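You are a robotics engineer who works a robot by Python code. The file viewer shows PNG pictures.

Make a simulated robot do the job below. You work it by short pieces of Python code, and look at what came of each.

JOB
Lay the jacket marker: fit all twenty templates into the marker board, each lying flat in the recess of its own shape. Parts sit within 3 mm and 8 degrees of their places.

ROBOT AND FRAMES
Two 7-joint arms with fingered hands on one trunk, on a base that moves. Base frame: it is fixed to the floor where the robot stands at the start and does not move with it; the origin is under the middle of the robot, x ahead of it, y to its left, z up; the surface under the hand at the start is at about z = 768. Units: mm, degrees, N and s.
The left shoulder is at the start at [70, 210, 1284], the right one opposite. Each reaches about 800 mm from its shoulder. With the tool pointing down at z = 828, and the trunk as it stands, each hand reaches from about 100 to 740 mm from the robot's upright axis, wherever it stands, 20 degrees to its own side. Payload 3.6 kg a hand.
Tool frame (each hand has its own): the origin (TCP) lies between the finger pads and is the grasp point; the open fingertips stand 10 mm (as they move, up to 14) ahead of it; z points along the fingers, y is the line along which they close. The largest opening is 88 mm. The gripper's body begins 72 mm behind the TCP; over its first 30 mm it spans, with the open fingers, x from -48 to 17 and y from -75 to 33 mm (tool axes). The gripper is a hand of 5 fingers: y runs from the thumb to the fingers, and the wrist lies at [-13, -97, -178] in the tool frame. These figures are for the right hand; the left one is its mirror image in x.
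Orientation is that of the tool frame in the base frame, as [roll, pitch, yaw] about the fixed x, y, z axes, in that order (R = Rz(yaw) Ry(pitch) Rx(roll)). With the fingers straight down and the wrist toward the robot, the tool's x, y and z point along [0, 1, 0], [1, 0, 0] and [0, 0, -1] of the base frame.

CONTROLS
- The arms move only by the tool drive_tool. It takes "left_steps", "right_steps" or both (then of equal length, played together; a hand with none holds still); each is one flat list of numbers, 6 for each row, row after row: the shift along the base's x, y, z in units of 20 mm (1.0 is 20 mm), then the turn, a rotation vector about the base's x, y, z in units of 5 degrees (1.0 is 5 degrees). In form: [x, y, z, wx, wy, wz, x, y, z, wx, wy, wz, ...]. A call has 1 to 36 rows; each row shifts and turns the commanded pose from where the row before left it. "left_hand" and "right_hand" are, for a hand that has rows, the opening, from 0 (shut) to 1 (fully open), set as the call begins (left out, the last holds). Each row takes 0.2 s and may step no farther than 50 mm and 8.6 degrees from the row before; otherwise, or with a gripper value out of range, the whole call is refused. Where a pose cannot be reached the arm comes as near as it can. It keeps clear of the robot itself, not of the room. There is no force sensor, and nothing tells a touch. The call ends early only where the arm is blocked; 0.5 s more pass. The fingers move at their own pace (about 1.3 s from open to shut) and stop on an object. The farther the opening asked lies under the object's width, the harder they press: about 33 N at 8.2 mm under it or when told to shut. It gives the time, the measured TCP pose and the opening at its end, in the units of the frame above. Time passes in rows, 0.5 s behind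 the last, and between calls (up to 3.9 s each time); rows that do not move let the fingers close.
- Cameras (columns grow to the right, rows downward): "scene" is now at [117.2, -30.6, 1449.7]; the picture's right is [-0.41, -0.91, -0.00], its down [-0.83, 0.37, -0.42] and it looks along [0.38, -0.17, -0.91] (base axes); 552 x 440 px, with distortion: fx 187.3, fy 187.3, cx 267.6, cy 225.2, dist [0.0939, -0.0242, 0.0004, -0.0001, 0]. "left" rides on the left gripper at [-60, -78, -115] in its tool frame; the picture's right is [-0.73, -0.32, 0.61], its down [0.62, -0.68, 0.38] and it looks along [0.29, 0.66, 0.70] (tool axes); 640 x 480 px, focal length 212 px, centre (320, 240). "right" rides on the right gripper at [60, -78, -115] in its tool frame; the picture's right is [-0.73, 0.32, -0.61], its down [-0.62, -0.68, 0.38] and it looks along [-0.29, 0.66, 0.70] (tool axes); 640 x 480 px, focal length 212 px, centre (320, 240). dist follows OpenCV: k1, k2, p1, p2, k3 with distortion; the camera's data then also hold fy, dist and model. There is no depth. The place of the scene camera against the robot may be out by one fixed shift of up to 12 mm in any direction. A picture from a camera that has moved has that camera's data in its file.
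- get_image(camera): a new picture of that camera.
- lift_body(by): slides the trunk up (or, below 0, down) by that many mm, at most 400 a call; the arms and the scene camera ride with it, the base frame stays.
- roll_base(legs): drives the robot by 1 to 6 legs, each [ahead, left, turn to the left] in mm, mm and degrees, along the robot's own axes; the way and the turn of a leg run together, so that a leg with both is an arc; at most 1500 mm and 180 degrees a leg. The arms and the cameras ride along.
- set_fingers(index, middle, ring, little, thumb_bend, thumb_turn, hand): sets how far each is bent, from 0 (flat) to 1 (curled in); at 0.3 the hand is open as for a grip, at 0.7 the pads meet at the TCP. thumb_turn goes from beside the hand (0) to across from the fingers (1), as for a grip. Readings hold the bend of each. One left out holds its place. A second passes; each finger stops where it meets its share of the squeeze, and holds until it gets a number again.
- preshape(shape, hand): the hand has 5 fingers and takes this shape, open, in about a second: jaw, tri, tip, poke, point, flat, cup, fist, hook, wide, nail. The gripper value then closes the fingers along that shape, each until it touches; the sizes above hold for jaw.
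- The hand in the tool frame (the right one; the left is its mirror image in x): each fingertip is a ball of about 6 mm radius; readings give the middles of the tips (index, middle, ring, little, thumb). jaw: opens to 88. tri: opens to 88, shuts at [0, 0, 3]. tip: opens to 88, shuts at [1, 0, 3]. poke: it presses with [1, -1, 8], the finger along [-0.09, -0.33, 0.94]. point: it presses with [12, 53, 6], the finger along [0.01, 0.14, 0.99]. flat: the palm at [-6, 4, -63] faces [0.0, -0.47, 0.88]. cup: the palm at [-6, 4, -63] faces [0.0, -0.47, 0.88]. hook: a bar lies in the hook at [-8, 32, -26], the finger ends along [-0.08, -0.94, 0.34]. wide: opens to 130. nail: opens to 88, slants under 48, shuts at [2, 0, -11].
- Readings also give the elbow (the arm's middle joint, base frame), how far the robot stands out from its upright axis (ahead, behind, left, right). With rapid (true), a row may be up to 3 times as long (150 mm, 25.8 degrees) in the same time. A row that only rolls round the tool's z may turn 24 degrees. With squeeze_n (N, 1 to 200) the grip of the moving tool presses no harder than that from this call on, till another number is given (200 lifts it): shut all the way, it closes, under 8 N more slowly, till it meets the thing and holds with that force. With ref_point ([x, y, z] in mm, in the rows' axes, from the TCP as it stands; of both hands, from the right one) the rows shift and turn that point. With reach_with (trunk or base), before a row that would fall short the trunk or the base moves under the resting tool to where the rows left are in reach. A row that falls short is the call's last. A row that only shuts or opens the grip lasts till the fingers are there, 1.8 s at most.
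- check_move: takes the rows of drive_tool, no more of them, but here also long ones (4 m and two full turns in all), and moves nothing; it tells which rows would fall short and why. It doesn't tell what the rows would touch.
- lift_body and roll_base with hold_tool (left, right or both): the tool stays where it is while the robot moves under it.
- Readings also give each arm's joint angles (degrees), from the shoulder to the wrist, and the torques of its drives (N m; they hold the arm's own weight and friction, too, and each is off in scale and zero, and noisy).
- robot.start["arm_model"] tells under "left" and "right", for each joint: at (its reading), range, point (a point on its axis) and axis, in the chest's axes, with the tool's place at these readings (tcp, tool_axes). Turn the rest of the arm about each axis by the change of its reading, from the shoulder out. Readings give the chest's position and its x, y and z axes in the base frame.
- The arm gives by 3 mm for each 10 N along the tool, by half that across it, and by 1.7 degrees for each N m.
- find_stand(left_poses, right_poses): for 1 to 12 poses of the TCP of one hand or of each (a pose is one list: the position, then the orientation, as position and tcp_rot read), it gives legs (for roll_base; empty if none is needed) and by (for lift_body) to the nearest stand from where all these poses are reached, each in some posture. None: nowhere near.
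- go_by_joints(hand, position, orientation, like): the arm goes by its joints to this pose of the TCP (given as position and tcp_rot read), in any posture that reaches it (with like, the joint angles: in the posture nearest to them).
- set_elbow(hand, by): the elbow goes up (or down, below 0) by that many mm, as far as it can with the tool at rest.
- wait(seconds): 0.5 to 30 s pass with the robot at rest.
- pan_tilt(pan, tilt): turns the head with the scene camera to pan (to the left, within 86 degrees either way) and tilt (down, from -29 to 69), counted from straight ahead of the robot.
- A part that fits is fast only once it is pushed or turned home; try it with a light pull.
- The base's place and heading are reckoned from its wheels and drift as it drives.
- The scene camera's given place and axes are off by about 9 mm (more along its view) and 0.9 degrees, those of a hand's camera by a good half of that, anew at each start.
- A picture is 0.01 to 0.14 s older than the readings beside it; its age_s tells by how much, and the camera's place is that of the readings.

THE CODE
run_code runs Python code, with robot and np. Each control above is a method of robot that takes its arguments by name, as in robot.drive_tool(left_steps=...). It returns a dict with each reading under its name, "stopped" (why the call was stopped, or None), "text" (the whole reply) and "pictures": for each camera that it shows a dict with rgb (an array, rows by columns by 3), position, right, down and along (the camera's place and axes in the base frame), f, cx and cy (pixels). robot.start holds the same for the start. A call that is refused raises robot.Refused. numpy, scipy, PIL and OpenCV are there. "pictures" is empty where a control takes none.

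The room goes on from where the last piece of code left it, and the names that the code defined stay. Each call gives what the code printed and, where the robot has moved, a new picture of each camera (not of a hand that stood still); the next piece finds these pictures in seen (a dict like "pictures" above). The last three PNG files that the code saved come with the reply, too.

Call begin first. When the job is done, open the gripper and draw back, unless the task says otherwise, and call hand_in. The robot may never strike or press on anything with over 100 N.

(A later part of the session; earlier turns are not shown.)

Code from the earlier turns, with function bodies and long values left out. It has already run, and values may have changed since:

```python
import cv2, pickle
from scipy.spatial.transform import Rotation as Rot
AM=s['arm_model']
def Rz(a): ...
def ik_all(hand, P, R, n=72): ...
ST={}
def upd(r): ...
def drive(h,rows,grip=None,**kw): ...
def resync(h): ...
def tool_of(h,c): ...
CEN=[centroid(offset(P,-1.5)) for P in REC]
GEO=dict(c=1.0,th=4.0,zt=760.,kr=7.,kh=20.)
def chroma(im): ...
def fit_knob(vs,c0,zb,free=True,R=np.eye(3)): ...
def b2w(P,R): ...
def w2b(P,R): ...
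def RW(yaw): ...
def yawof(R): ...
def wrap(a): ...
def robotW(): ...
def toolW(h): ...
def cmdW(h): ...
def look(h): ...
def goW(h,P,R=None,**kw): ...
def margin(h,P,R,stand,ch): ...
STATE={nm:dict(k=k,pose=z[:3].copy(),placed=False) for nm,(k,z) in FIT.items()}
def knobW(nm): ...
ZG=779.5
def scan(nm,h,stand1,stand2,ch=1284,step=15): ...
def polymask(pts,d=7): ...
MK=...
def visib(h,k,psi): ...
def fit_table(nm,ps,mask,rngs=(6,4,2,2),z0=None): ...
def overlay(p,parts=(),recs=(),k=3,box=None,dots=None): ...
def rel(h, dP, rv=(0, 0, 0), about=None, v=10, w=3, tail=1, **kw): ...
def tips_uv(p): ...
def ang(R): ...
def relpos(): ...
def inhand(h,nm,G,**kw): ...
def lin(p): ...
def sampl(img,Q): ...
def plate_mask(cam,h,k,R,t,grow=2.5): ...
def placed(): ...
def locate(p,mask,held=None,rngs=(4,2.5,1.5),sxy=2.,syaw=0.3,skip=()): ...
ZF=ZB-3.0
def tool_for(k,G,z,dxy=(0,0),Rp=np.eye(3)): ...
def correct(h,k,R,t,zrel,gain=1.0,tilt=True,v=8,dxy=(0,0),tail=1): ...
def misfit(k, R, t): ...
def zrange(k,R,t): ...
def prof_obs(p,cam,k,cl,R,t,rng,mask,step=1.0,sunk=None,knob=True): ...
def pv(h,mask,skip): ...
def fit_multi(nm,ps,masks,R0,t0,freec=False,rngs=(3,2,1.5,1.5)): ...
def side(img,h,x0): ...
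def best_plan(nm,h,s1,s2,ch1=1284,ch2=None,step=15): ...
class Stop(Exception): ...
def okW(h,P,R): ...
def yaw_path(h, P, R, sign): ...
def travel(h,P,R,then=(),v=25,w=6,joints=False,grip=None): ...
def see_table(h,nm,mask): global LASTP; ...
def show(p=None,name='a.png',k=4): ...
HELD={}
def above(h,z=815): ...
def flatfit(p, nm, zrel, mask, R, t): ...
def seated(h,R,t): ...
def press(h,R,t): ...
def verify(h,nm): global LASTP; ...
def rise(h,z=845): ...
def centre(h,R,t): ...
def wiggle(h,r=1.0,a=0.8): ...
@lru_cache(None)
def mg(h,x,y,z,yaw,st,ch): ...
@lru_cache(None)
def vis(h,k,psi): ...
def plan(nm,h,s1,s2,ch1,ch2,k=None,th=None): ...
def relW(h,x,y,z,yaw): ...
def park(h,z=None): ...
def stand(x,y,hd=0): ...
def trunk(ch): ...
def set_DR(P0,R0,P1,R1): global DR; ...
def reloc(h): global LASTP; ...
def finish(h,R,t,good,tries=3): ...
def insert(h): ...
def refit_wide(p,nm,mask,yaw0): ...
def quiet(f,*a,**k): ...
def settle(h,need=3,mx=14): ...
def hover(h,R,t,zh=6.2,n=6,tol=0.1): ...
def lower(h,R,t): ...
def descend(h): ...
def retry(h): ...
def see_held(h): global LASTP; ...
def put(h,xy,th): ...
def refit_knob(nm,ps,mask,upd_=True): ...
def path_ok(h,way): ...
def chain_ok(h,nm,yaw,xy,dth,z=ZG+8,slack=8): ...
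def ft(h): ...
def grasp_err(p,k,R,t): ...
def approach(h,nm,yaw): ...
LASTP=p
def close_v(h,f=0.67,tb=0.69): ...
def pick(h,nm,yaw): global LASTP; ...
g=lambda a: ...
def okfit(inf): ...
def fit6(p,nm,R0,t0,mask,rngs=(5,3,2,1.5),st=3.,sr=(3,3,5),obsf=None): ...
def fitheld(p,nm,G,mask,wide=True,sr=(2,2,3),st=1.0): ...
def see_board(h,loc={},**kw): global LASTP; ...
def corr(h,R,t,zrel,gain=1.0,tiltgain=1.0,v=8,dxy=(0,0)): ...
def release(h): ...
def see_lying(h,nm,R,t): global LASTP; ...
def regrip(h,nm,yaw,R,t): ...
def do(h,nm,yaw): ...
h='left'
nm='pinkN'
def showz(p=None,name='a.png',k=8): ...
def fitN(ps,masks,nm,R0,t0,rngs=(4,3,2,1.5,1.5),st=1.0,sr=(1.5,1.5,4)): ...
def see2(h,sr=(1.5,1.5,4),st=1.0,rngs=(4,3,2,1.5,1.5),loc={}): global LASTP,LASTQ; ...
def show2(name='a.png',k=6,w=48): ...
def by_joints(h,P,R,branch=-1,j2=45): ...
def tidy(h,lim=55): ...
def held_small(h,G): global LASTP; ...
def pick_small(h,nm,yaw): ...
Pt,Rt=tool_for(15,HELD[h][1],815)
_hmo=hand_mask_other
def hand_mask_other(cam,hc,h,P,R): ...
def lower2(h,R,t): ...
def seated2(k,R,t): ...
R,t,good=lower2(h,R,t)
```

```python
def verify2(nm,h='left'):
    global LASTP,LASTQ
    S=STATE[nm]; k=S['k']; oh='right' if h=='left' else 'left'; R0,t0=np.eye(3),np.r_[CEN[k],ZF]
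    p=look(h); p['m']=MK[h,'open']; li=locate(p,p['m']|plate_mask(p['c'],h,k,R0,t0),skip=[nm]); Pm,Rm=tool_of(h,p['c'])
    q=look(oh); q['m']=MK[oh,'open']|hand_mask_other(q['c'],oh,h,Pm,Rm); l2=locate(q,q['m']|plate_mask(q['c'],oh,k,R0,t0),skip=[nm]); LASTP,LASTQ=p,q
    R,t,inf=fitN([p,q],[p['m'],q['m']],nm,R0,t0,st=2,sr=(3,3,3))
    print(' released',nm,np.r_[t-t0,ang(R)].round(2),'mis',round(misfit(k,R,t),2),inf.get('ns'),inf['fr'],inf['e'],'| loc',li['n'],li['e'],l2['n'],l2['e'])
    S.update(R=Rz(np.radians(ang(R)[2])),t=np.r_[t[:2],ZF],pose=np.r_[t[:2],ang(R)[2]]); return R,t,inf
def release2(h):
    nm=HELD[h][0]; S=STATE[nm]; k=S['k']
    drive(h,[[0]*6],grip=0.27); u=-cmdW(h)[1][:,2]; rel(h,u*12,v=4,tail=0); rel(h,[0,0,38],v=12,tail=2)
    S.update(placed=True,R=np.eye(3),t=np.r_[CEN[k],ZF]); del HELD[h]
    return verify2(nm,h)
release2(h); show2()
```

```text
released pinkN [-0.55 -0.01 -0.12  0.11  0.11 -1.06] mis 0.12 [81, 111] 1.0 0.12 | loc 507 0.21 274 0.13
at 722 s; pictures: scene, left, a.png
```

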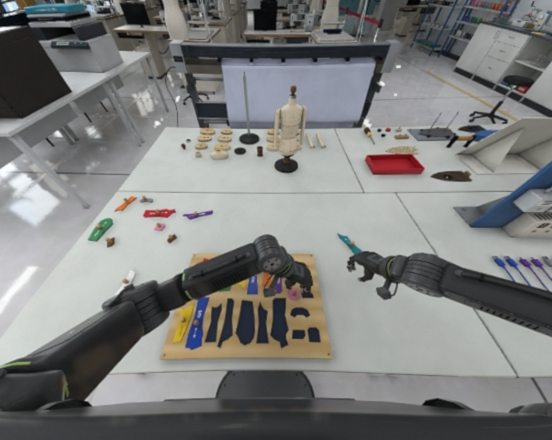

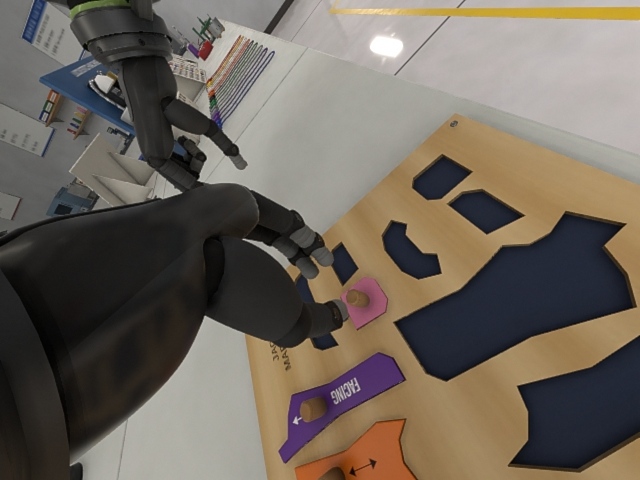

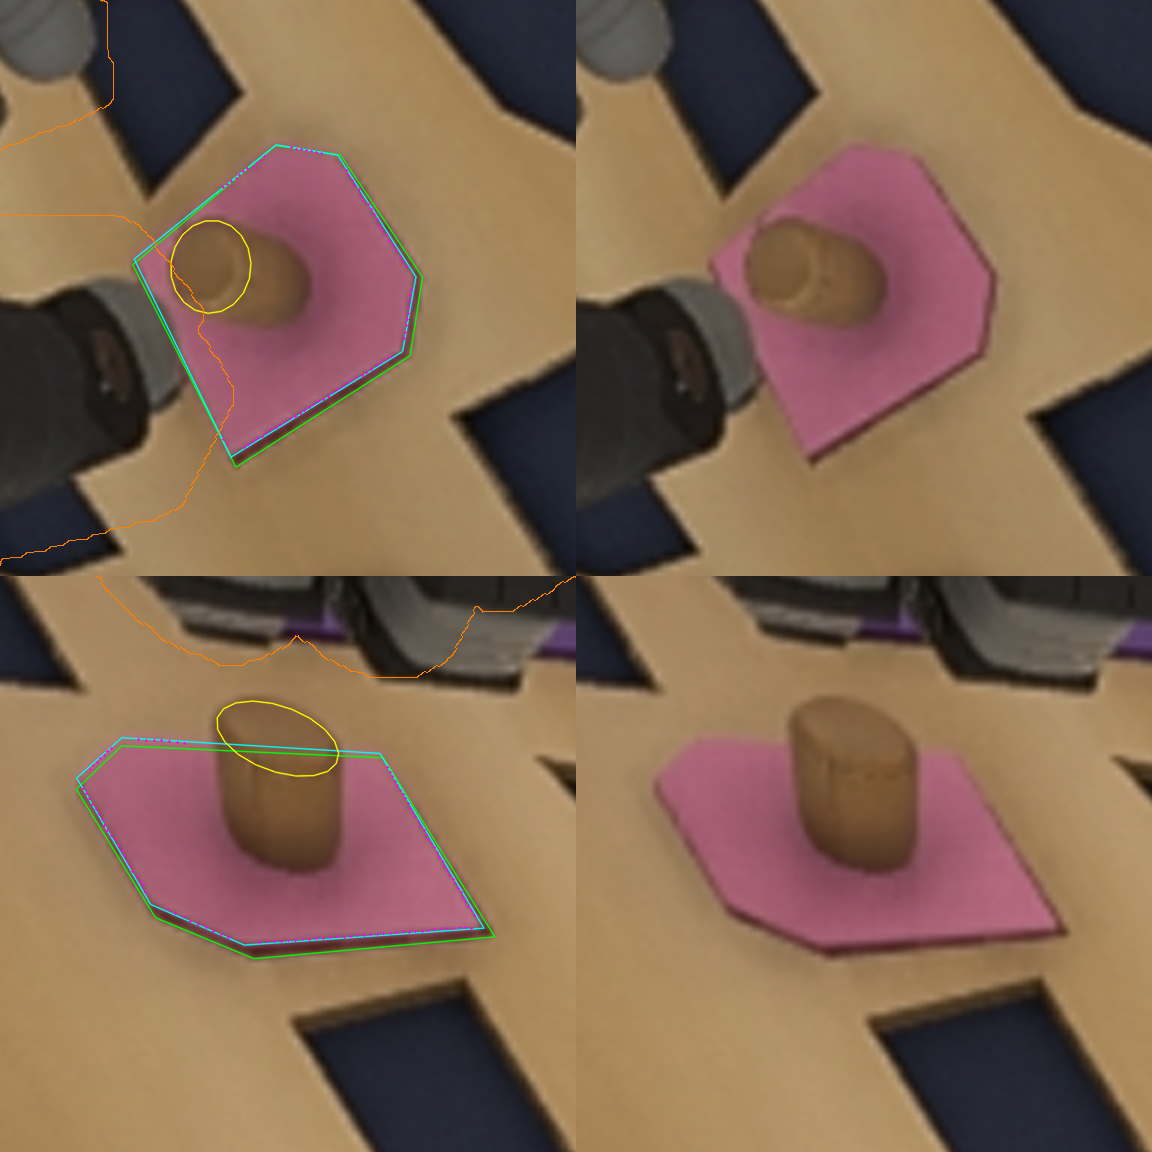

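```python
def put(h,xy,th):
    nm,G=HELD[h]; S=STATE[nm]; xy=np.array(xy,float)
    def tool(G,z): Rt=Rz(np.radians(th))@G[0].T; return np.r_[xy,z]-Rt@G[1],Rt
    Pt,Rt=tool(G,815); travel(h,Pt,Rt,then=[(Pt-[0,0,57],Rt)],v=20,w=5)
    small=S['k']>=15
    see=(lambda:quiet(held_small,h,HELD[h][1])) if small else (lambda:see_held(h))
    R,t,inf=see(); rel(h,[0,0,GEO['zt']+8-t[2]],v=12)
    R,t,inf=see(); rel(h,[0,0,GEO['zt']-0.8-t[2]],v=2.5)
    R,t,inf=see(); print(' put at',t.round(1),ang(R).round(1))
    if t[2]>GEO['zt']+1.5: rel(h,[0,0,GEO['zt']-t[2]],v=2)
    drive(h,[[0]*6],grip=0.33); rel(h,-cmdW(h)[1][:,2]*12,v=4,tail=0); rel(h,[0,0,35],v=12,tail=2); del HELD[h]
    S['pose']=np.r_[t[:2],ang(R)[2]]; see_table(h,nm,MK[h,'open']); rise(h)
def stage(h,nm,yaw,xy,dth):
    S=STATE[nm]; good,m=chain_ok(h,nm,yaw,np.array(xy,float),dth,ZG,slack=6)
    if not good: raise Stop('chain: '+m)
    th=S['pose'][2]+dth
    (pick_small if S['k']>=15 else pick)(h,nm,yaw); put(h,xy,th); print(ST[h+'_joint angles'])
rise('left',850); travel('left',[450,-20,870],RW(-50)); tidy('left')
h='right'; print(ST['right_joint angles'])
for yaw,xy,dth in[(45,(560,-640),-95),(45,(450,-680),-95),(55,(450,-680),-100),(55,(400,-680),-110)]: print(chain_ok(h,'tealR',yaw,np.array(xy,float),dth,ZG))
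```

```text
posture [6.3, 50.9, -6.7, 100.3, 76.0, -68.8, -41.9] 1030
[32.7, 80.8, -68.5, 123.1, 37.6, -33.6, 39.3]
(True, 'every row is in reach')
(True, 'every row is in reach')
(True, 'every row is in reach')
(True, 'every row is in reach')
at 729 s; pictures: scene, left
```

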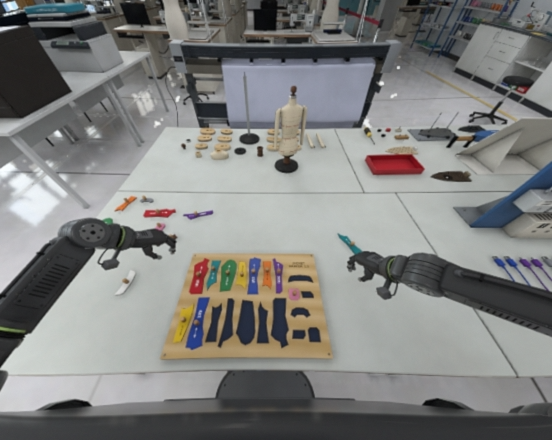

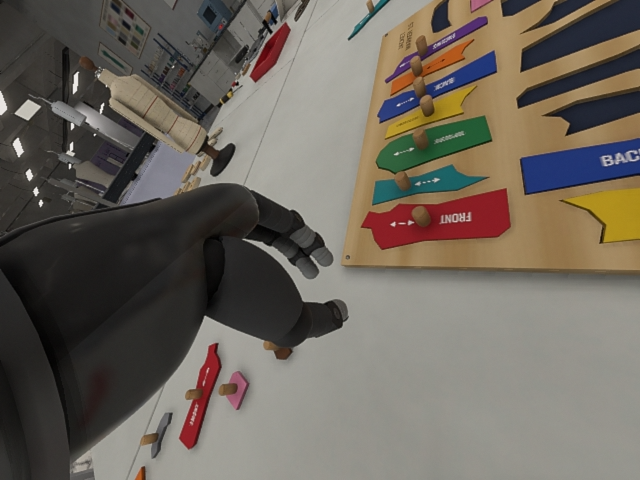

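```python
def put(h,xy,th):
    nm,G=HELD[h]; S=STATE[nm]; xy=np.array(xy,float)
    Rt=RW(yawof(Rz(np.radians(th))@G[0].T)); Pt=np.r_[xy,815]-Rt@G[1]; travel(h,Pt,Rt,then=[(Pt-[0,0,57],Rt)],v=20,w=5)
    small=S['k']>=15
    see=(lambda:quiet(held_small,h,HELD[h][1])) if small else (lambda:see_held(h))
    R,t,inf=see(); rel(h,[0,0,GEO['zt']+8-t[2]],v=12)
    R,t,inf=see(); rel(h,[0,0,GEO['zt']-0.8-t[2]],v=2.5)
    R,t,inf=see(); print(' put at',t.round(1),ang(R).round(1),'tcp z',toolW(h)[0][2])
    if t[2]>GEO['zt']+1.5: rel(h,[0,0,max(-3,GEO['zt']-t[2])],v=2)
    drive(h,[[0]*6],grip=0.33); rel(h,-cmdW(h)[1][:,2]*12,v=4,tail=0); rel(h,[0,0,35],v=12,tail=2); del HELD[h]
    S['pose']=np.r_[t[:2],ang(R)[2]]; see_table(h,nm,MK[h,'open']); rise(h)
tidy(h); stage(h,'tealR',45,(470,-680),-95); tidy(h); print(chain_ok(h,'tealR',45,CEN[12],-STATE['tealR']['pose'][2]))
```

```text
posture [-15.4, 49.7, -1.5, 123.0, 46.1, -58.8, 1.7] 1018
 table tealR [ 570.2 -684.2  760.5] 26.2 197 1.0 0.11
 grasp err [ 0.3 -0.3  0.1] 1.0 0.09
 fingers [[5.3, 10.8, 4.3], [-9.5, 8.8, 3.4]] -> [[4.8, 11.7, 4.6], [-9.5, 11.5, 4.2], [0.9, -8.3, 2.7]] gap 19.9
 held: tilt [2.  5.  2.9] G [-4.4  7.2 19.3] [-4.1 10.8 20.6] 90 1.0 0.16 [[4.7, 11.4, 2.9], [-9.2, 11.2, 4.5], [-0.6, -7.8, 2.1]]
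 put at [ 467.3 -677.5  759.6] [ -0.9   2.8 -66.7] tcp z 780.6
 table tealR [ 468.2 -677.   760.3] -62.2 190 1.0 0.08
[78.3, 59.7, -113.1, 112.5, 35.5, -80.2, 124.1]
posture [77.1, 60.0, -111.5, 112.6, 35.3, -80.8, 123.4] 1166
(True, 'every row is in reach')
at 758 s; pictures: scene, right
```

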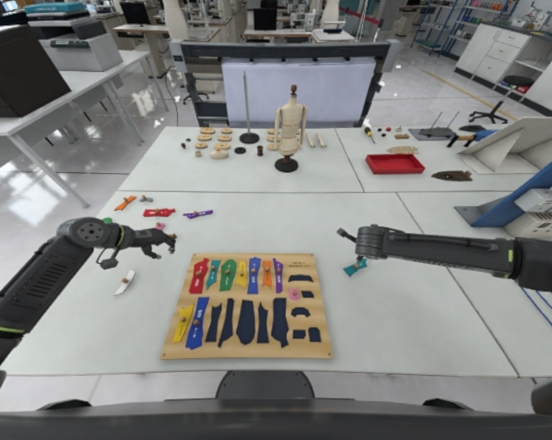

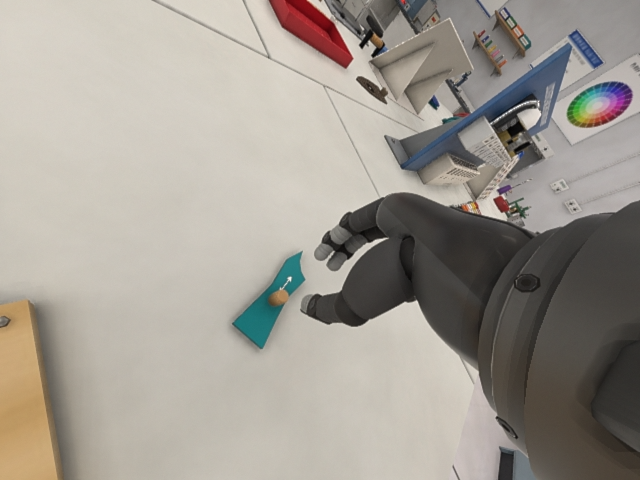

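```python
travel(h,np.r_[knobW('tealR'),845],RW(55)); tidy(h); print([tuple(map(float,x)) for x in best_plan('tealR',h,robotW(),robotW(),1214)[:4]])
do(h,'tealR',55)
```

```text
posture [45.6, 72.7, -70.9, 95.4, 103.9, -38.4, -48.6] 1142
[(48.5, 135.0, 73.0, 39.0, 35.0, 0.78), (48.1, 150.0, 88.0, 31.0, 28.0, 0.77), (47.4, 120.0, 58.0, 50.0, 32.0, 0.75), (46.3, 105.0, 43.0, 54.0, 27.0, 0.71)]
 table tealR [ 467.  -676.6  760.7] -62.1 184 1.0 0.11
 grasp err [-0.   0.6 -1.3] 0.99 0.14
 fingers [[5.0, 10.0, 4.3], [-9.4, 9.7, 3.3]] -> [[6.5, 12.0, 4.1], [-9.6, 11.3, 3.6], [0.7, -7.3, 2.8]] gap 18.9
 held: tilt [-1.7  4.9 -1.7] G [-8.5 -2.4 20.6] [-8.8 -0.7 19.6] 150 0.99 0.12 [[4.6, 10.9, 4.1], [-10.6, 10.9, 4.5], [0.5, -8.2, 2.3]]
Traceback (most recent call last):
  File "code90", line 3, in <module>
    do(h,'tealR',55)
    ~~^^^^^^^^^^^^^^
  File "code77", line 5, in do
    pick(h,nm,yaw); insert(h); print(ST[h+'_joint angles'])
    ~~~~^^^^^^^^^^
  File "code70", line 11, in pick
    if abs(HELD[h][1][1][2]-G[1][2])>4: show(); raise Stop('slipping')
                                                ^^^^^^^^^^^^^^^^^^^^^^
Stop: slipping
at 775 s; pictures: scene, right, a.png
```

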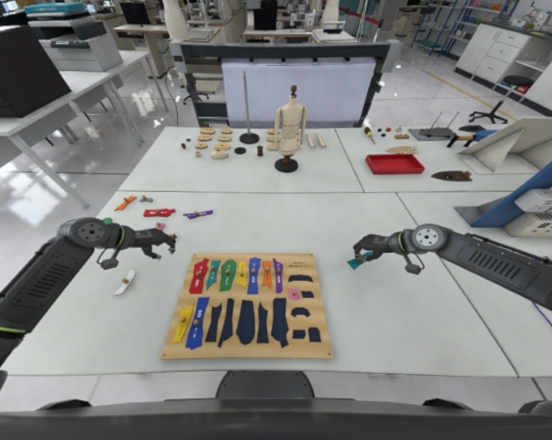

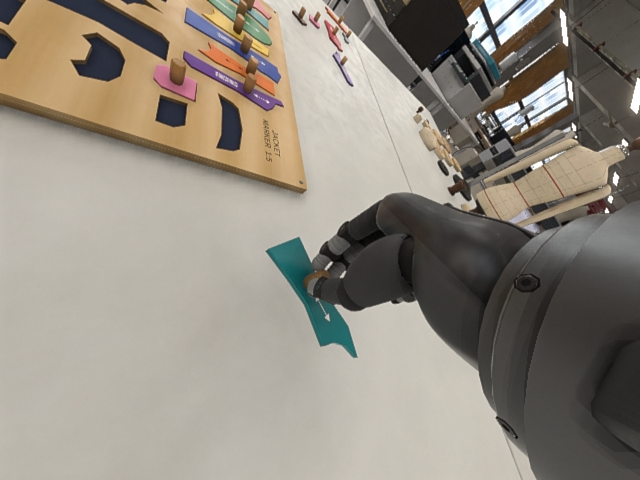

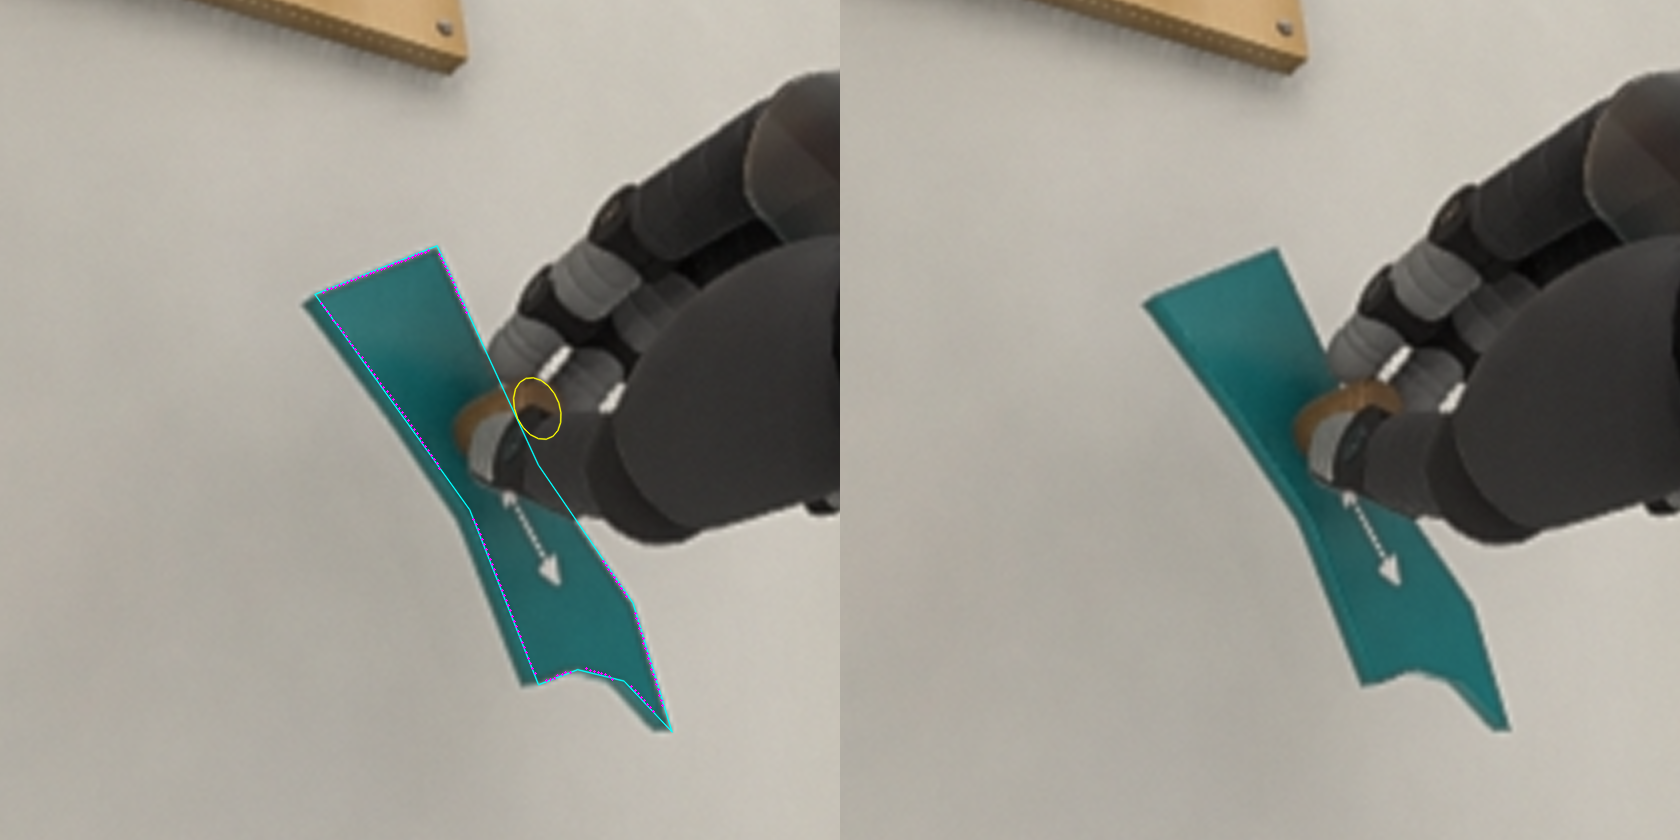

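```python
nm='tealR'; print(HELD[h][1][1],ang(LASTP['fit'][1]),ft(h))
R,t,inf=see_held(h); print(t,HELD[h][1][1],ang(R))
rel(h,[0,0,GEO['zt']+8-t[2]],v=10); R,t,inf=see_held(h); print(t,HELD[h][1][1],ang(R))
rel(h,[0,0,GEO['zt']-0.5-t[2]],v=2.5); R,t,inf=see_held(h); print(t,HELD[h][1][1],ang(R))
drive(h,[[0]*6],grip=0.33); rel(h,[0,0,12],v=4,tail=0); rel(h,[0,0,35],v=12,tail=2); del HELD[h]
STATE[nm]['pose']=np.r_[t[:2],ang(R)[2]]; p,R,t,inf=see_table(h,nm,MK[h,'open']); refit_knob(nm,[p],MK[h,'open'],False); showz(k=7)
```

```text
[-8.87577098 -0.82870713 26.55126335] [ -3.71831731   0.26675408 -63.78248275] ([[4.6, 10.9, 4.1], [-10.6, 10.9, 4.5], [0.5, -8.2, 2.3]], [0.65, 0.65, 0.95, 0.97, 0.69, 1.0], 4.7, 'fingers')
[ 468.05306783 -674.92972594  812.9719281 ] [-8.92937894 -0.69698697 26.74496809] [ -3.60826402   0.09803397 -63.90398326]
[ 467.33918787 -674.71643492  768.13166656] [-8.84629431 -0.91276156 26.30955989] [ -4.31759252   0.31543861 -63.77163423]
[ 469.1486163  -673.68610439  759.44163175] [-9.43067703 -0.15372638 25.96019284] [  0.10405492  -0.20044819 -63.75302374]
 table tealR [ 469.5 -674.4  760.8] -63.5 179 1.0 0.14
 knob tealR [-7.5 -0.5] -> [-7.2  0.1] 29.9
at 781 s; pictures: scene, right, a.png
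```

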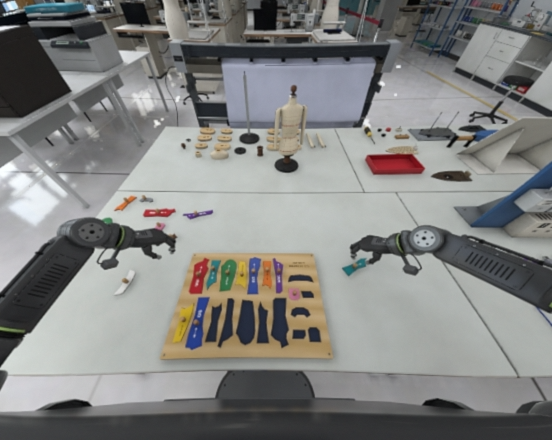

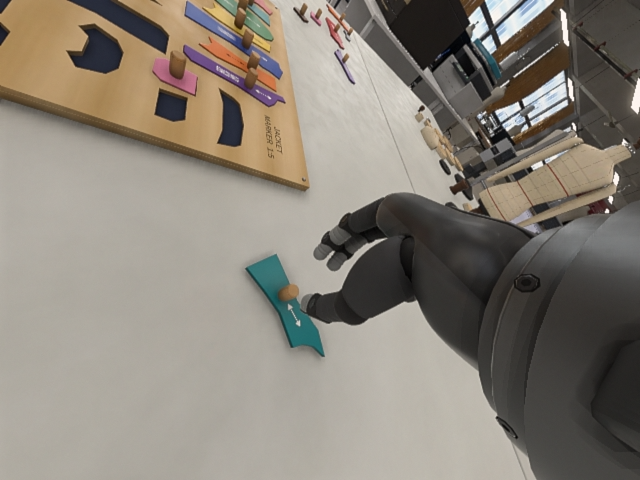

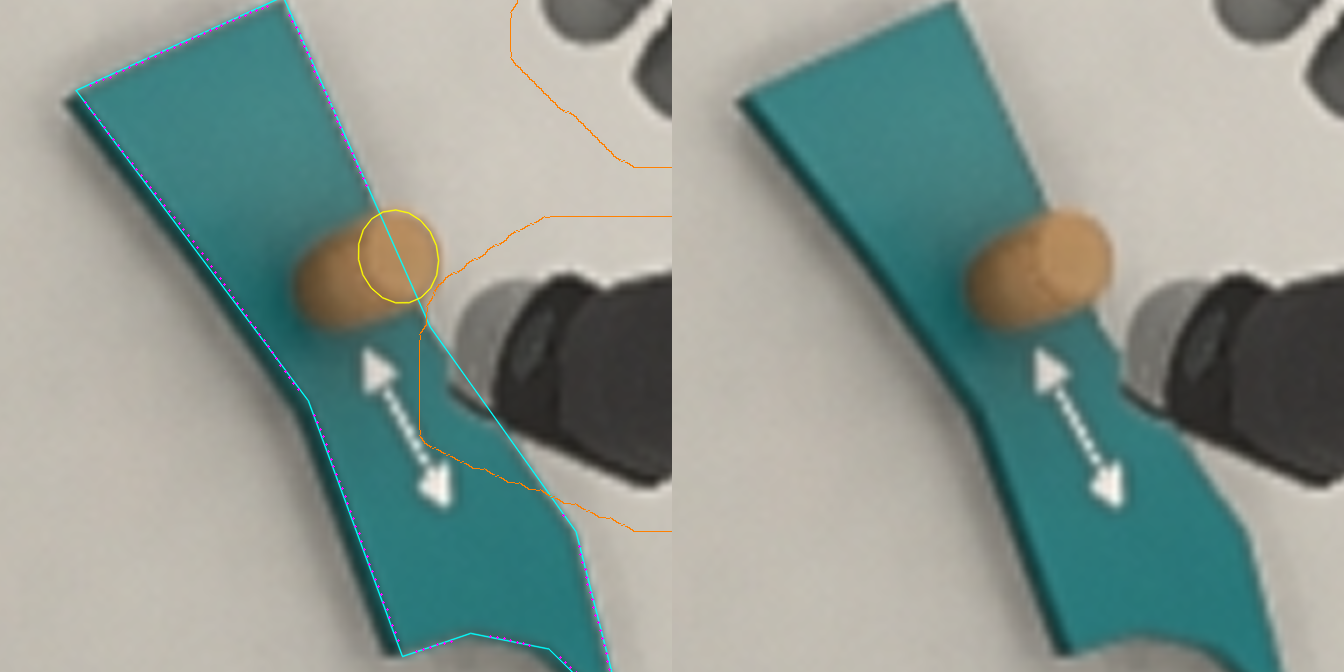

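```python
def gapof(h): b=ft(h)[0]; return (b[0][1]+b[1][1])/2-b[2][1]
def close_v(h,f=0.67,tb=0.69,f2=0.68):
    upd(robot.set_fingers(index=f,middle=f,hand=h))
    upd(robot.set_fingers(thumb_bend=tb,hand=h)); g1=gapof(h)
    upd(robot.set_fingers(index=f2,middle=f2,hand=h)); print(' fingers',ft(h)[0],ft(h)[1],'gap',round(g1,1),'->',round(gapof(h),1))
def mkrows(p0,R0,p1,R1,v=30,w=6,nmin=1):
    rv=np.degrees(Rot.from_matrix(R1@R0.T).as_rotvec()); d=np.asarray(p1,float)-p0
    n=int(max(nmin,np.ceil(np.linalg.norm(d)/v),np.ceil(np.linalg.norm(rv)/w)))
    wt=np.ones(n)
    if HELD and v<=30 and n>=3 and np.linalg.norm(d)/n>6: wt=np.r_[0.25,0.5,0.75,np.ones(max(0,n-3)),0.75,0.5,0.25]
    wt=wt/wt.sum()
    return [list(np.r_[d*a/20,rv*a/5]) for a in wt]
pick(h,nm,55); print(HELD[h][1][1])
for i in range(4):
    upd(robot.wait(seconds=0.7)); R,t,inf=see_held(h); print(ST['time'],ft(h)[0],ang(R).round(2),HELD[h][1][1].round(2))
show(k=3)
```

```text
table tealR [ 469.6 -674.3  760.6] -63.5 186 1.0 0.11
 grasp err [0.1 0.4 0. ] 0.99 0.11
 fingers [[5.6, 7.5, 3.6], [-10.7, 9.6, 5.4], [-0.6, -8.1, 3.1]] [0.67, 0.65, 0.95, 0.97, 0.7, 1.0] gap 19.1 -> 16.6
 held: tilt [-1.7  4.7  3.1] G [-8.8 -2.8 19.2] [-9.8 -0.8 18.9] 147 0.99 0.12 [[6.2, 9.5, 4.3], [-10.2, 10.9, 4.8], [-0.6, -8.1, 3.1]]
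[-9.90781413 -0.51708486 19.29661334]
794.2 [[6.2, 9.5, 4.3], [-10.2, 10.9, 4.8], [-0.6, -8.1, 3.1]] [ -4.46   0.67 -60.34] [-9.91 -0.51 19.31]
794.9 [[6.2, 9.5, 4.3], [-10.2, 10.9, 4.8], [-0.6, -8.1, 3.1]] [ -4.46   0.68 -60.34] [-9.91 -0.51 19.31]
795.6 [[6.2, 9.5, 4.3], [-10.2, 10.9, 4.8], [-0.6, -8.1, 3.1]] [ -4.45   0.68 -60.33] [-9.91 -0.51 19.31]
796.3 [[6.2, 9.5, 4.3], [-10.2, 10.9, 4.8], [-0.6, -8.1, 3.1]] [ -4.45   0.68 -60.33] [-9.91 -0.51 19.31]
at 796 s; pictures: scene, right, a.png
```

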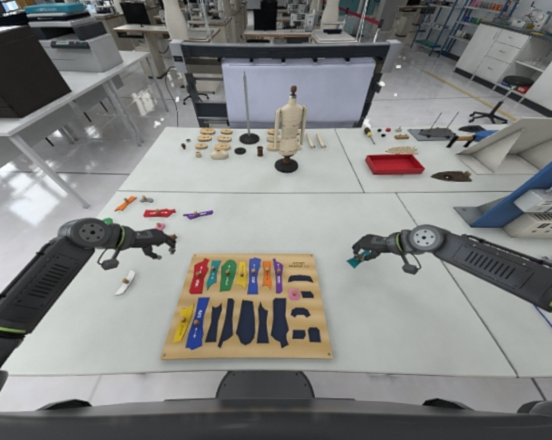

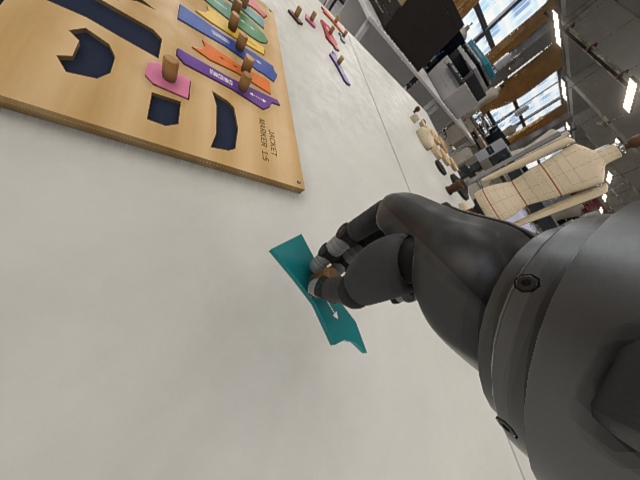

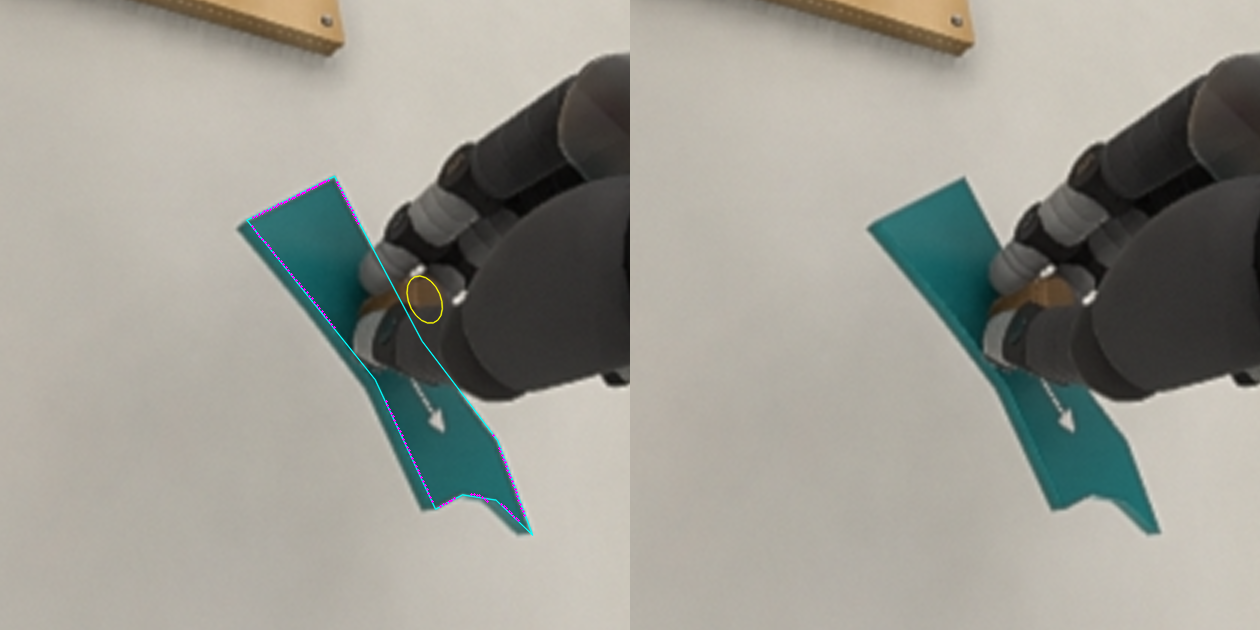

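```python
insert(h); print(ST['right_joint angles'])
```

```text
err [-0.8  0.2 45.8 -0.7  0.9 -0.4] mis 0.29 z [44.7 46.8] | loc 561 0.17 | part 131 0.88 0.98 0.1 dG [ 0.3 -0.2 -0.1] [-0.7  0.7 -0.3]
 settled after 3 err [-0.6  0.1 45.8 -0.7  1.  -0.4] width 2.4
 err [ 0.2 -0.7 28.6  0.9  0.3  0.4] mis 0.37 z [28.1 29.1] | loc 515 0.19 | part 142 0.96 0.99 0.11 dG [ 0.   0.1 -0.2] [0.7 0.5 0.2]
 settled after 2 err [-1.1  0.4 13.3  0.2 -0.1 -0.4] width 2.4
 err [-1.3  1.1  6.  -0.4 -0.5  0.1] mis 0.75 z [5.4 6.5] | loc 425 0.19 | part 127 0.86 0.98 0.11 dG [0.  0.1 0.2] [-0.5 -0.1 -0. ]
 err [ 0.3  0.   6.6 -0.6 -0.3  0. ] mis -0.38 z [6.1 6.9] | loc 430 0.18 | part 126 0.85 0.98 0.14 dG [ 0.1 -0.2 -0.3] [-0.2  0.   0. ]
 err [ 0.6 -0.4 -0.3 -0.4  0.1  0.3] mis 0.11 z [-0.5 -0.1] | loc 421 0.19 | part 142 0.98 1.0 0.16 dG [-0.9 -1.1 -0.8] [0.2 0.4 0.3]
  as seated: [ 0.6  -0.61] 0.15 mis 0.21 0.99 0.22 -> True
 err [ 0.1  0.4 -0.5 -0.2  0.3  0. ] mis -0.12 z [-0.9 -0.2] | loc 421 0.19 | part 142 0.97 0.98 0.09 dG [ 0.6  1.9 -0. ] [ 0.2  0.2 -0.3]
  as seated: [-0.14 -0.04] -0.21 mis -0.39 0.97 0.25 -> True
 released tealR free fit [ 0.12  0.23 -0.31 -0.45  0.45 -0.02] 0.93 0.1 | flat [0.06 0.05] -0.32 mis -0.29 0.93 0.18 | loc 481 0.17
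[44.9, 40.0, -84.5, 124.3, 69.9, -53.9, -40.2]
at 816 s; pictures: scene, right, a.png
```

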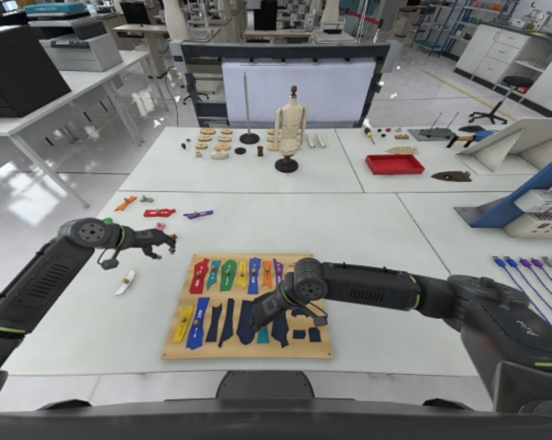

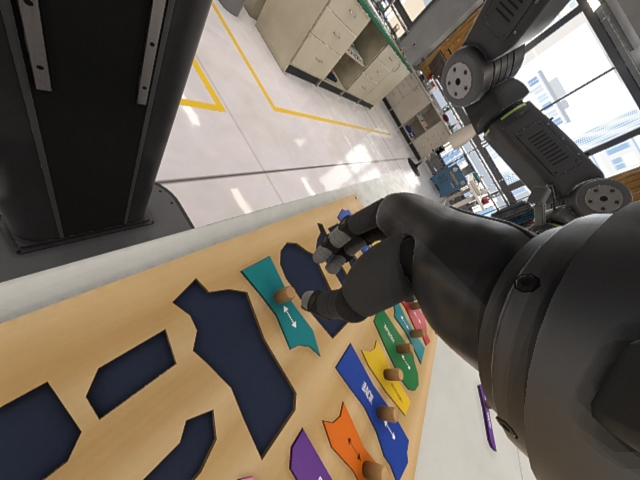

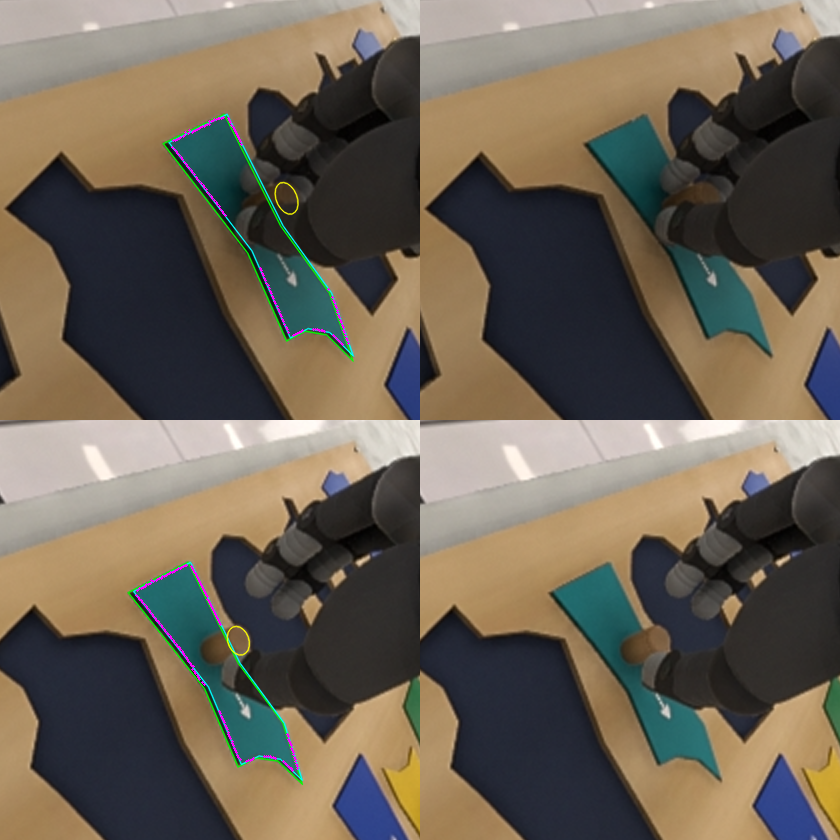

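```python
rise('right',880); travel('right',[400,-620,930],RW(20)); tidy('right')
rem=[n for n,S in STATE.items() if not S['placed']]
def yr(P,st,ch):
    ys=[y for y in range(-120,121,10) if mg('left',round(P[0]),round(P[1]),ZG,y,st,ch)>=8]; return (min(ys),max(ys)) if ys else None
for st in[(0,0,-25),(0,40,-35),(0,0,-45)]:
    for ch in(1164,1114):
        print(st,ch,{n:yr(knobW(n),st,ch) for n in rem if n not in('white',)})
        print('     staging',{(x,y):yr((x,y),st,ch) for x,y in[(300,70),(400,70),(500,70),(400,190),(500,190),(580,-30)]})
```

```text
posture [-10.9, 56.8, 1.7, 133.8, 47.8, -69.1, 17.6] 1054
(0, 0, -25) 1164 {'orangeL': None, 'grey': None, 'redF': (-60, 70), 'purpleL': (-70, 50), 'greenF': (-80, 120), 'pinkF': (-110, 110), 'brown1': (-120, 120), 'brown2': (-120, 30)}
     staging {(300, 70): (-120, 120), (400, 70): (-120, -50), (500, 70): (-120, 0), (400, 190): (-120, -30), (500, 190): (-120, 20), (580, -30): (-120, 30)}
(0, 0, -25) 1114 {'orangeL': (0, 40), 'grey': (10, 20), 'redF': (-70, 80), 'purpleL': (-80, 60), 'greenF': (-80, 120), 'pinkF': (-110, 110), 'brown1': (-110, 120), 'brown2': (-120, 20)}
     staging {(300, 70): (120, 120), (400, 70): (-120, -80), (500, 70): (-120, 0), (400, 190): (-120, -60), (500, 190): (-120, 50), (580, -30): (-120, 20)}
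(0, 40, -35) 1164 {'orangeL': (-10, 50), 'grey': (-10, 40), 'redF': (-80, 90), 'purpleL': (-80, 60), 'greenF': (-90, 120), 'pinkF': (-120, 110), 'brown1': (-120, 120), 'brown2': (-120, 120)}
     staging {(300, 70): (110, 110), (400, 70): (-120, -70), (500, 70): (-120, 0), (400, 190): (-120, -50), (500, 190): (-120, 120), (580, -30): (-120, 30)}
(0, 40, -35) 1114 {'orangeL': (-20, 60), 'grey': (-20, 50), 'redF': (-90, 90), 'purpleL': (-90, 70), 'greenF': (-90, 120), 'pinkF': (-120, 110), 'brown1': (-120, 120), 'brown2': (-120, 10)}
     staging {(300, 70): (110, 110), (400, 70): (-120, -90), (500, 70): (-120, -10), (400, 190): (-120, 120), (500, 190): (-120, 120), (580, -30): (-120, 10)}
(0, 0, -45) 1164 {'orangeL': (0, 60), 'grey': (-10, 50), 'redF': (-80, 110), 'purpleL': (-100, 90), 'greenF': (-80, 120), 'pinkF': (-120, 120), 'brown1': (-120, 120), 'brown2': (-120, 120)}
     staging {(300, 70): None, (400, 70): (-120, -70), (500, 70): (-120, 120), (400, 190): (-120, 120), (500, 190): (-120, 120), (580, -30): (-120, 120)}
(0, 0, -45) 1114 {'orangeL': (-20, 70), 'grey': (-20, 60), 'redF': (-90, 110), 'purpleL': (-110, 90), 'greenF': (-80, 120), 'pinkF': (-120, 120), 'brown1': (-120, 120), 'brown2': (-120, 120)}
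     staging {(300, 70): None, (400, 70): (-120, 120), (500, 70): (-120, 120), (400, 190): (-120, 120), (500, 190): (-120, 120), (580, -30): (-120, 120)}
at 826 s; pictures: scene, right
```

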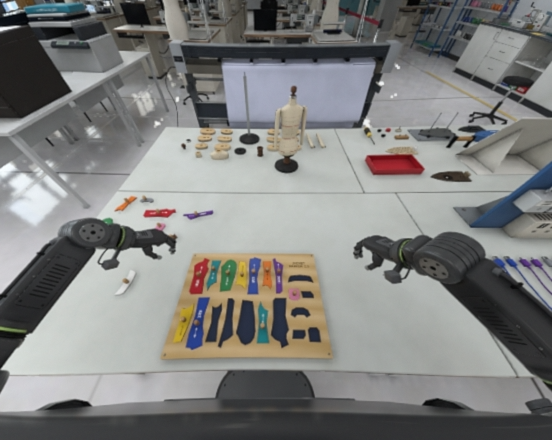

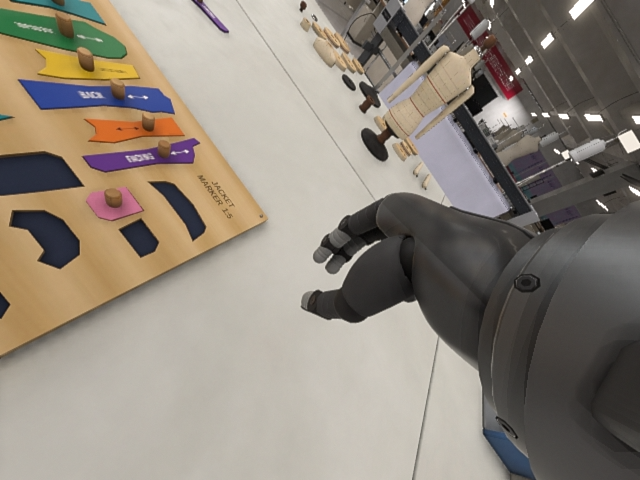

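```python
rise('left',880); stand(0,-120); trunk(1234); travel('left',[430,-40,890],RW(-60)); reloc('left'); tidy('left')
st=tuple(robotW().round())
def ystr(P,st,ch): return ''.join('#' if mg('left',round(P[0]),round(P[1]),ZG,y,st,ch)>=8 else('.' if y else '_') for y in range(-120,121,10))
for n in('white','brown2','brown1','pinkF','greenF'): print(n.ljust(12),ystr(knobW(n),st,1234),round(wrap(STATE[n]['pose'][2])))
for P in[(470,20),(400,0),(400,70),(400,140),(490,150),(500,0),(500,70),(500,140),(450,220)]: print(str(P).ljust(12),ystr(P,st,1234))
```

```text
stand [  -6.  -119.9    1.2]
chest 1234.4
reloc 1156 1.0 0.16
drift fix [ 1.6 -2.7 -0.1] -0.1 DR [ 2.05 -0.16 -0.15]
posture [25.6, 36.0, -42.9, 115.4, 51.7, -69.2, -10.1] 1008
white        ################......... -96
brown2       .....###############..... -126
brown1       .......################.. -64
pinkF        .........#########....... -11
greenF       ............_............ 177
(470, 20)    ##################.......
(400, 0)     ##############...........
(400, 70)    ###############..........
(400, 140)   #################........
(490, 150)   ####################.....
(500, 0)     ##################.......
(500, 70)    ##################.#.....
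(500, 140)   ####################.....
(450, 220)   ####################.....
at 834 s; pictures: scene, right, left
```

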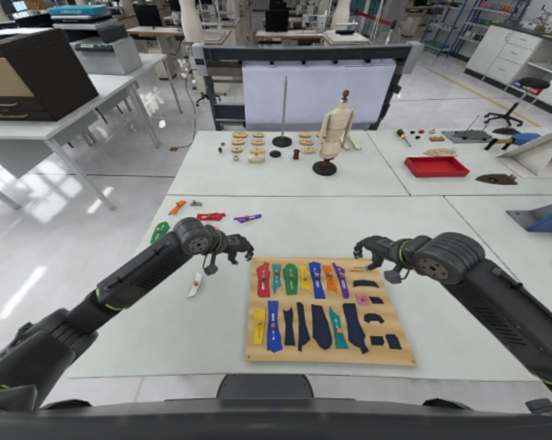

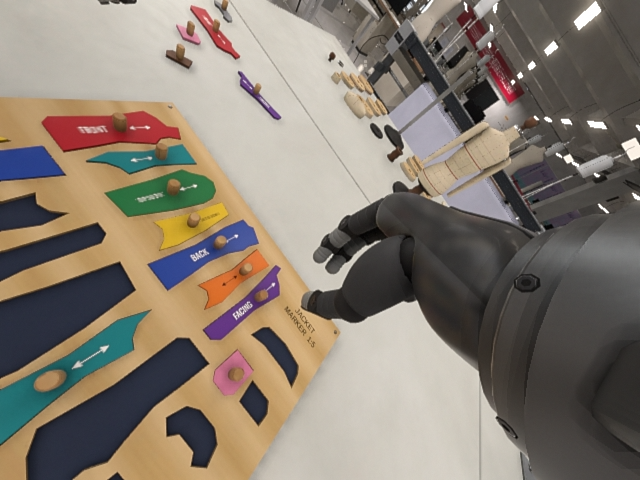

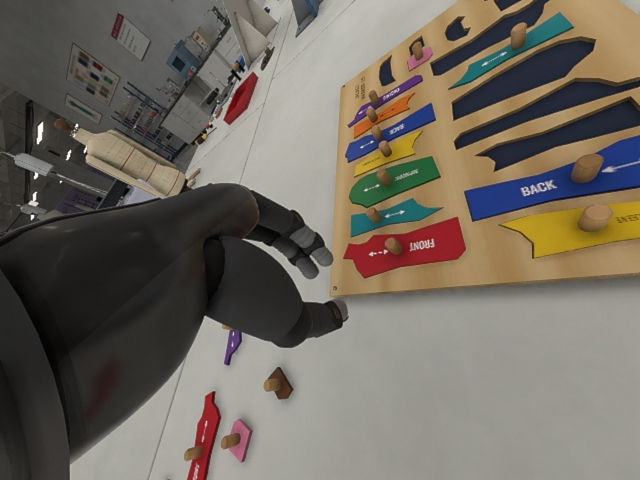

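```python
h='left'; stage(h,'white',-100,(410,15),105); show(k=3)
```

```text
table white [401.5 130.3 759.8] -95.9 115 0.84 0.14
 grasp err [ 0.3  0.1 -1. ] 1.0 0.08
 fingers [[-5.9, 7.7, 3.1], [9.3, 9.6, 3.6], [0.9, -8.7, 2.9]] [0.69, 0.65, 0.95, 0.96, 0.69, 1.0] gap 18.3 -> 17.4
 held: tilt [ 4.1  0.6 -2.3] G [ 2.2 -2.4 20.3] [ 3.3 -0.6 20.7] 97 0.99 0.11 [[-5.9, 7.7, 3.1], [9.8, 9.8, 4.7], [0.6, -7.8, 3.6]]
 put at [411.9  15.8 761.7] [-0.7  5.   9.6] tcp z 781.7
 table white [413.3  16.  760. ] 7.8 98 0.97 0.11
[-8.4, 1.2, -16.5, 123.8, -14.3, -80.5, 19.7]
at 862 s; pictures: scene, left, a.png
```

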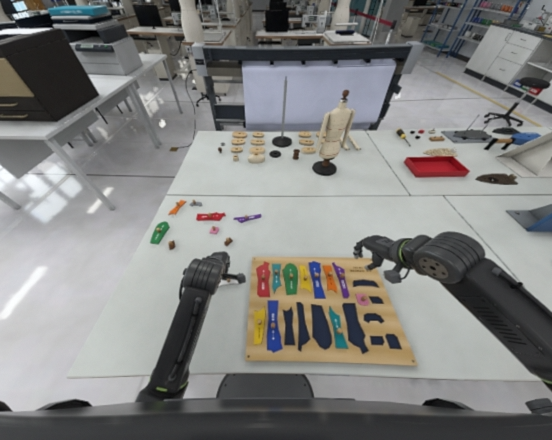

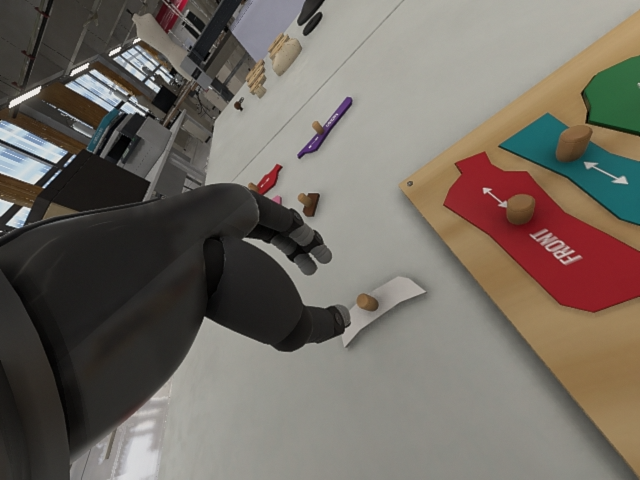

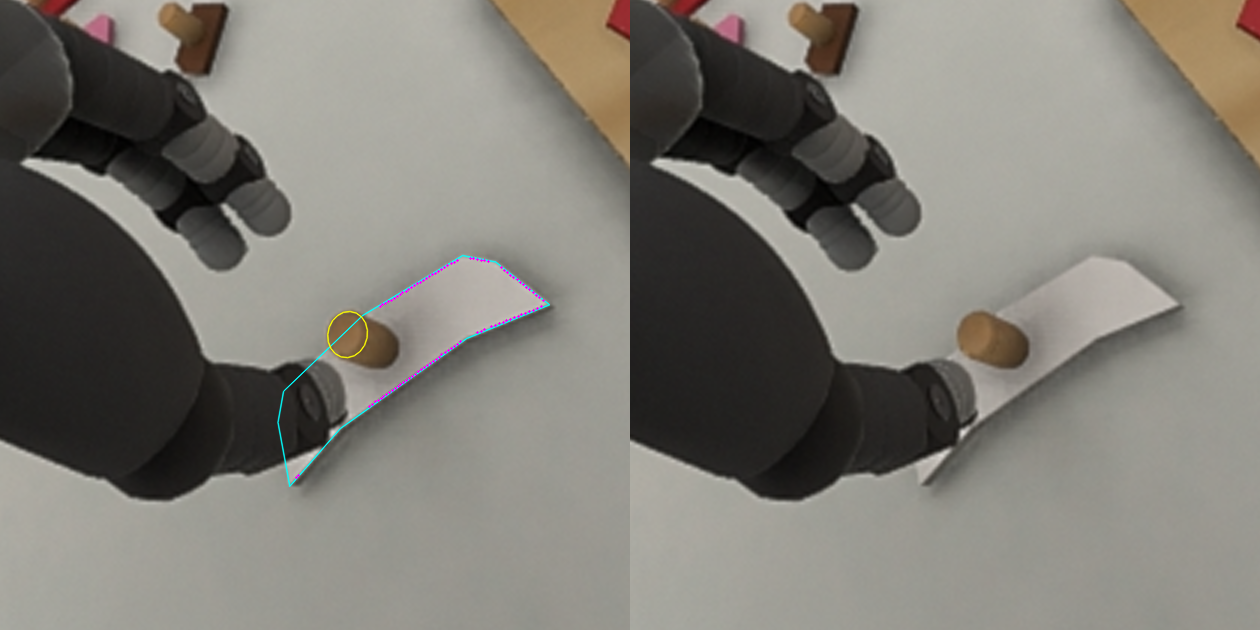

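```python
def tidy(h,lim=58,zmin=1010):
    for i in range(3):
        j2=ST[h+'_joint angles'][1]; ez=ST[h+'_elbow'][2]
        if j2>lim and ez>zmin+50: upd(robot.set_elbow(hand=h,by=-50))
        elif ez<zmin and j2<lim: upd(robot.set_elbow(hand=h,by=float(min(90,zmin+20-ez))))
        else: break
        if abs(ST[h+'_elbow'][2]-ez)<10: break
    print('posture',ST[h+'_joint angles'],round(ST[h+'_elbow'][2]))
travel(h,np.r_[knobW('brown2'),845],RW(30)); tidy(h)
stage(h,'brown2',45,(335,40),-155); showz(k=6)
```

```text
posture [24.3, 0.8, -17.5, 84.1, -18.3, -80.6, 45.0] 965
 table brown2 [586.4  45.9 760.3] -125.9 69 1.0 0.11
 grasp err [ 0.7  0.6 -1.5] 1.0 0.11
 fingers [[-5.2, 6.5, 3.1], [8.1, 9.1, 3.9], [1.8, -10.7, 3.3]] [0.7, 0.67, 0.95, 0.96, 0.69, 1.0] gap 17.9 -> 18.5
 held [  -0.2   -0.1 -127.2] G [ 2.5  0.6 20.8] [ 2.9  2.8 20.8] 34 0.97 0.08 [[-4.8, 11.7, 4.4], [10.0, 9.6, 3.9], [-1.0, -7.9, 4.0]]
 put at [334.8  39.4 759.3] [-0.2 -1.4 78.1] tcp z 780.4
 table brown2 [335.7  38.9 760.2] 77.6 58 1.0 0.07
[25.4, 54.3, -51.8, 113.6, 86.7, -69.7, -68.8]
at 896 s; pictures: scene, left, a.png
```

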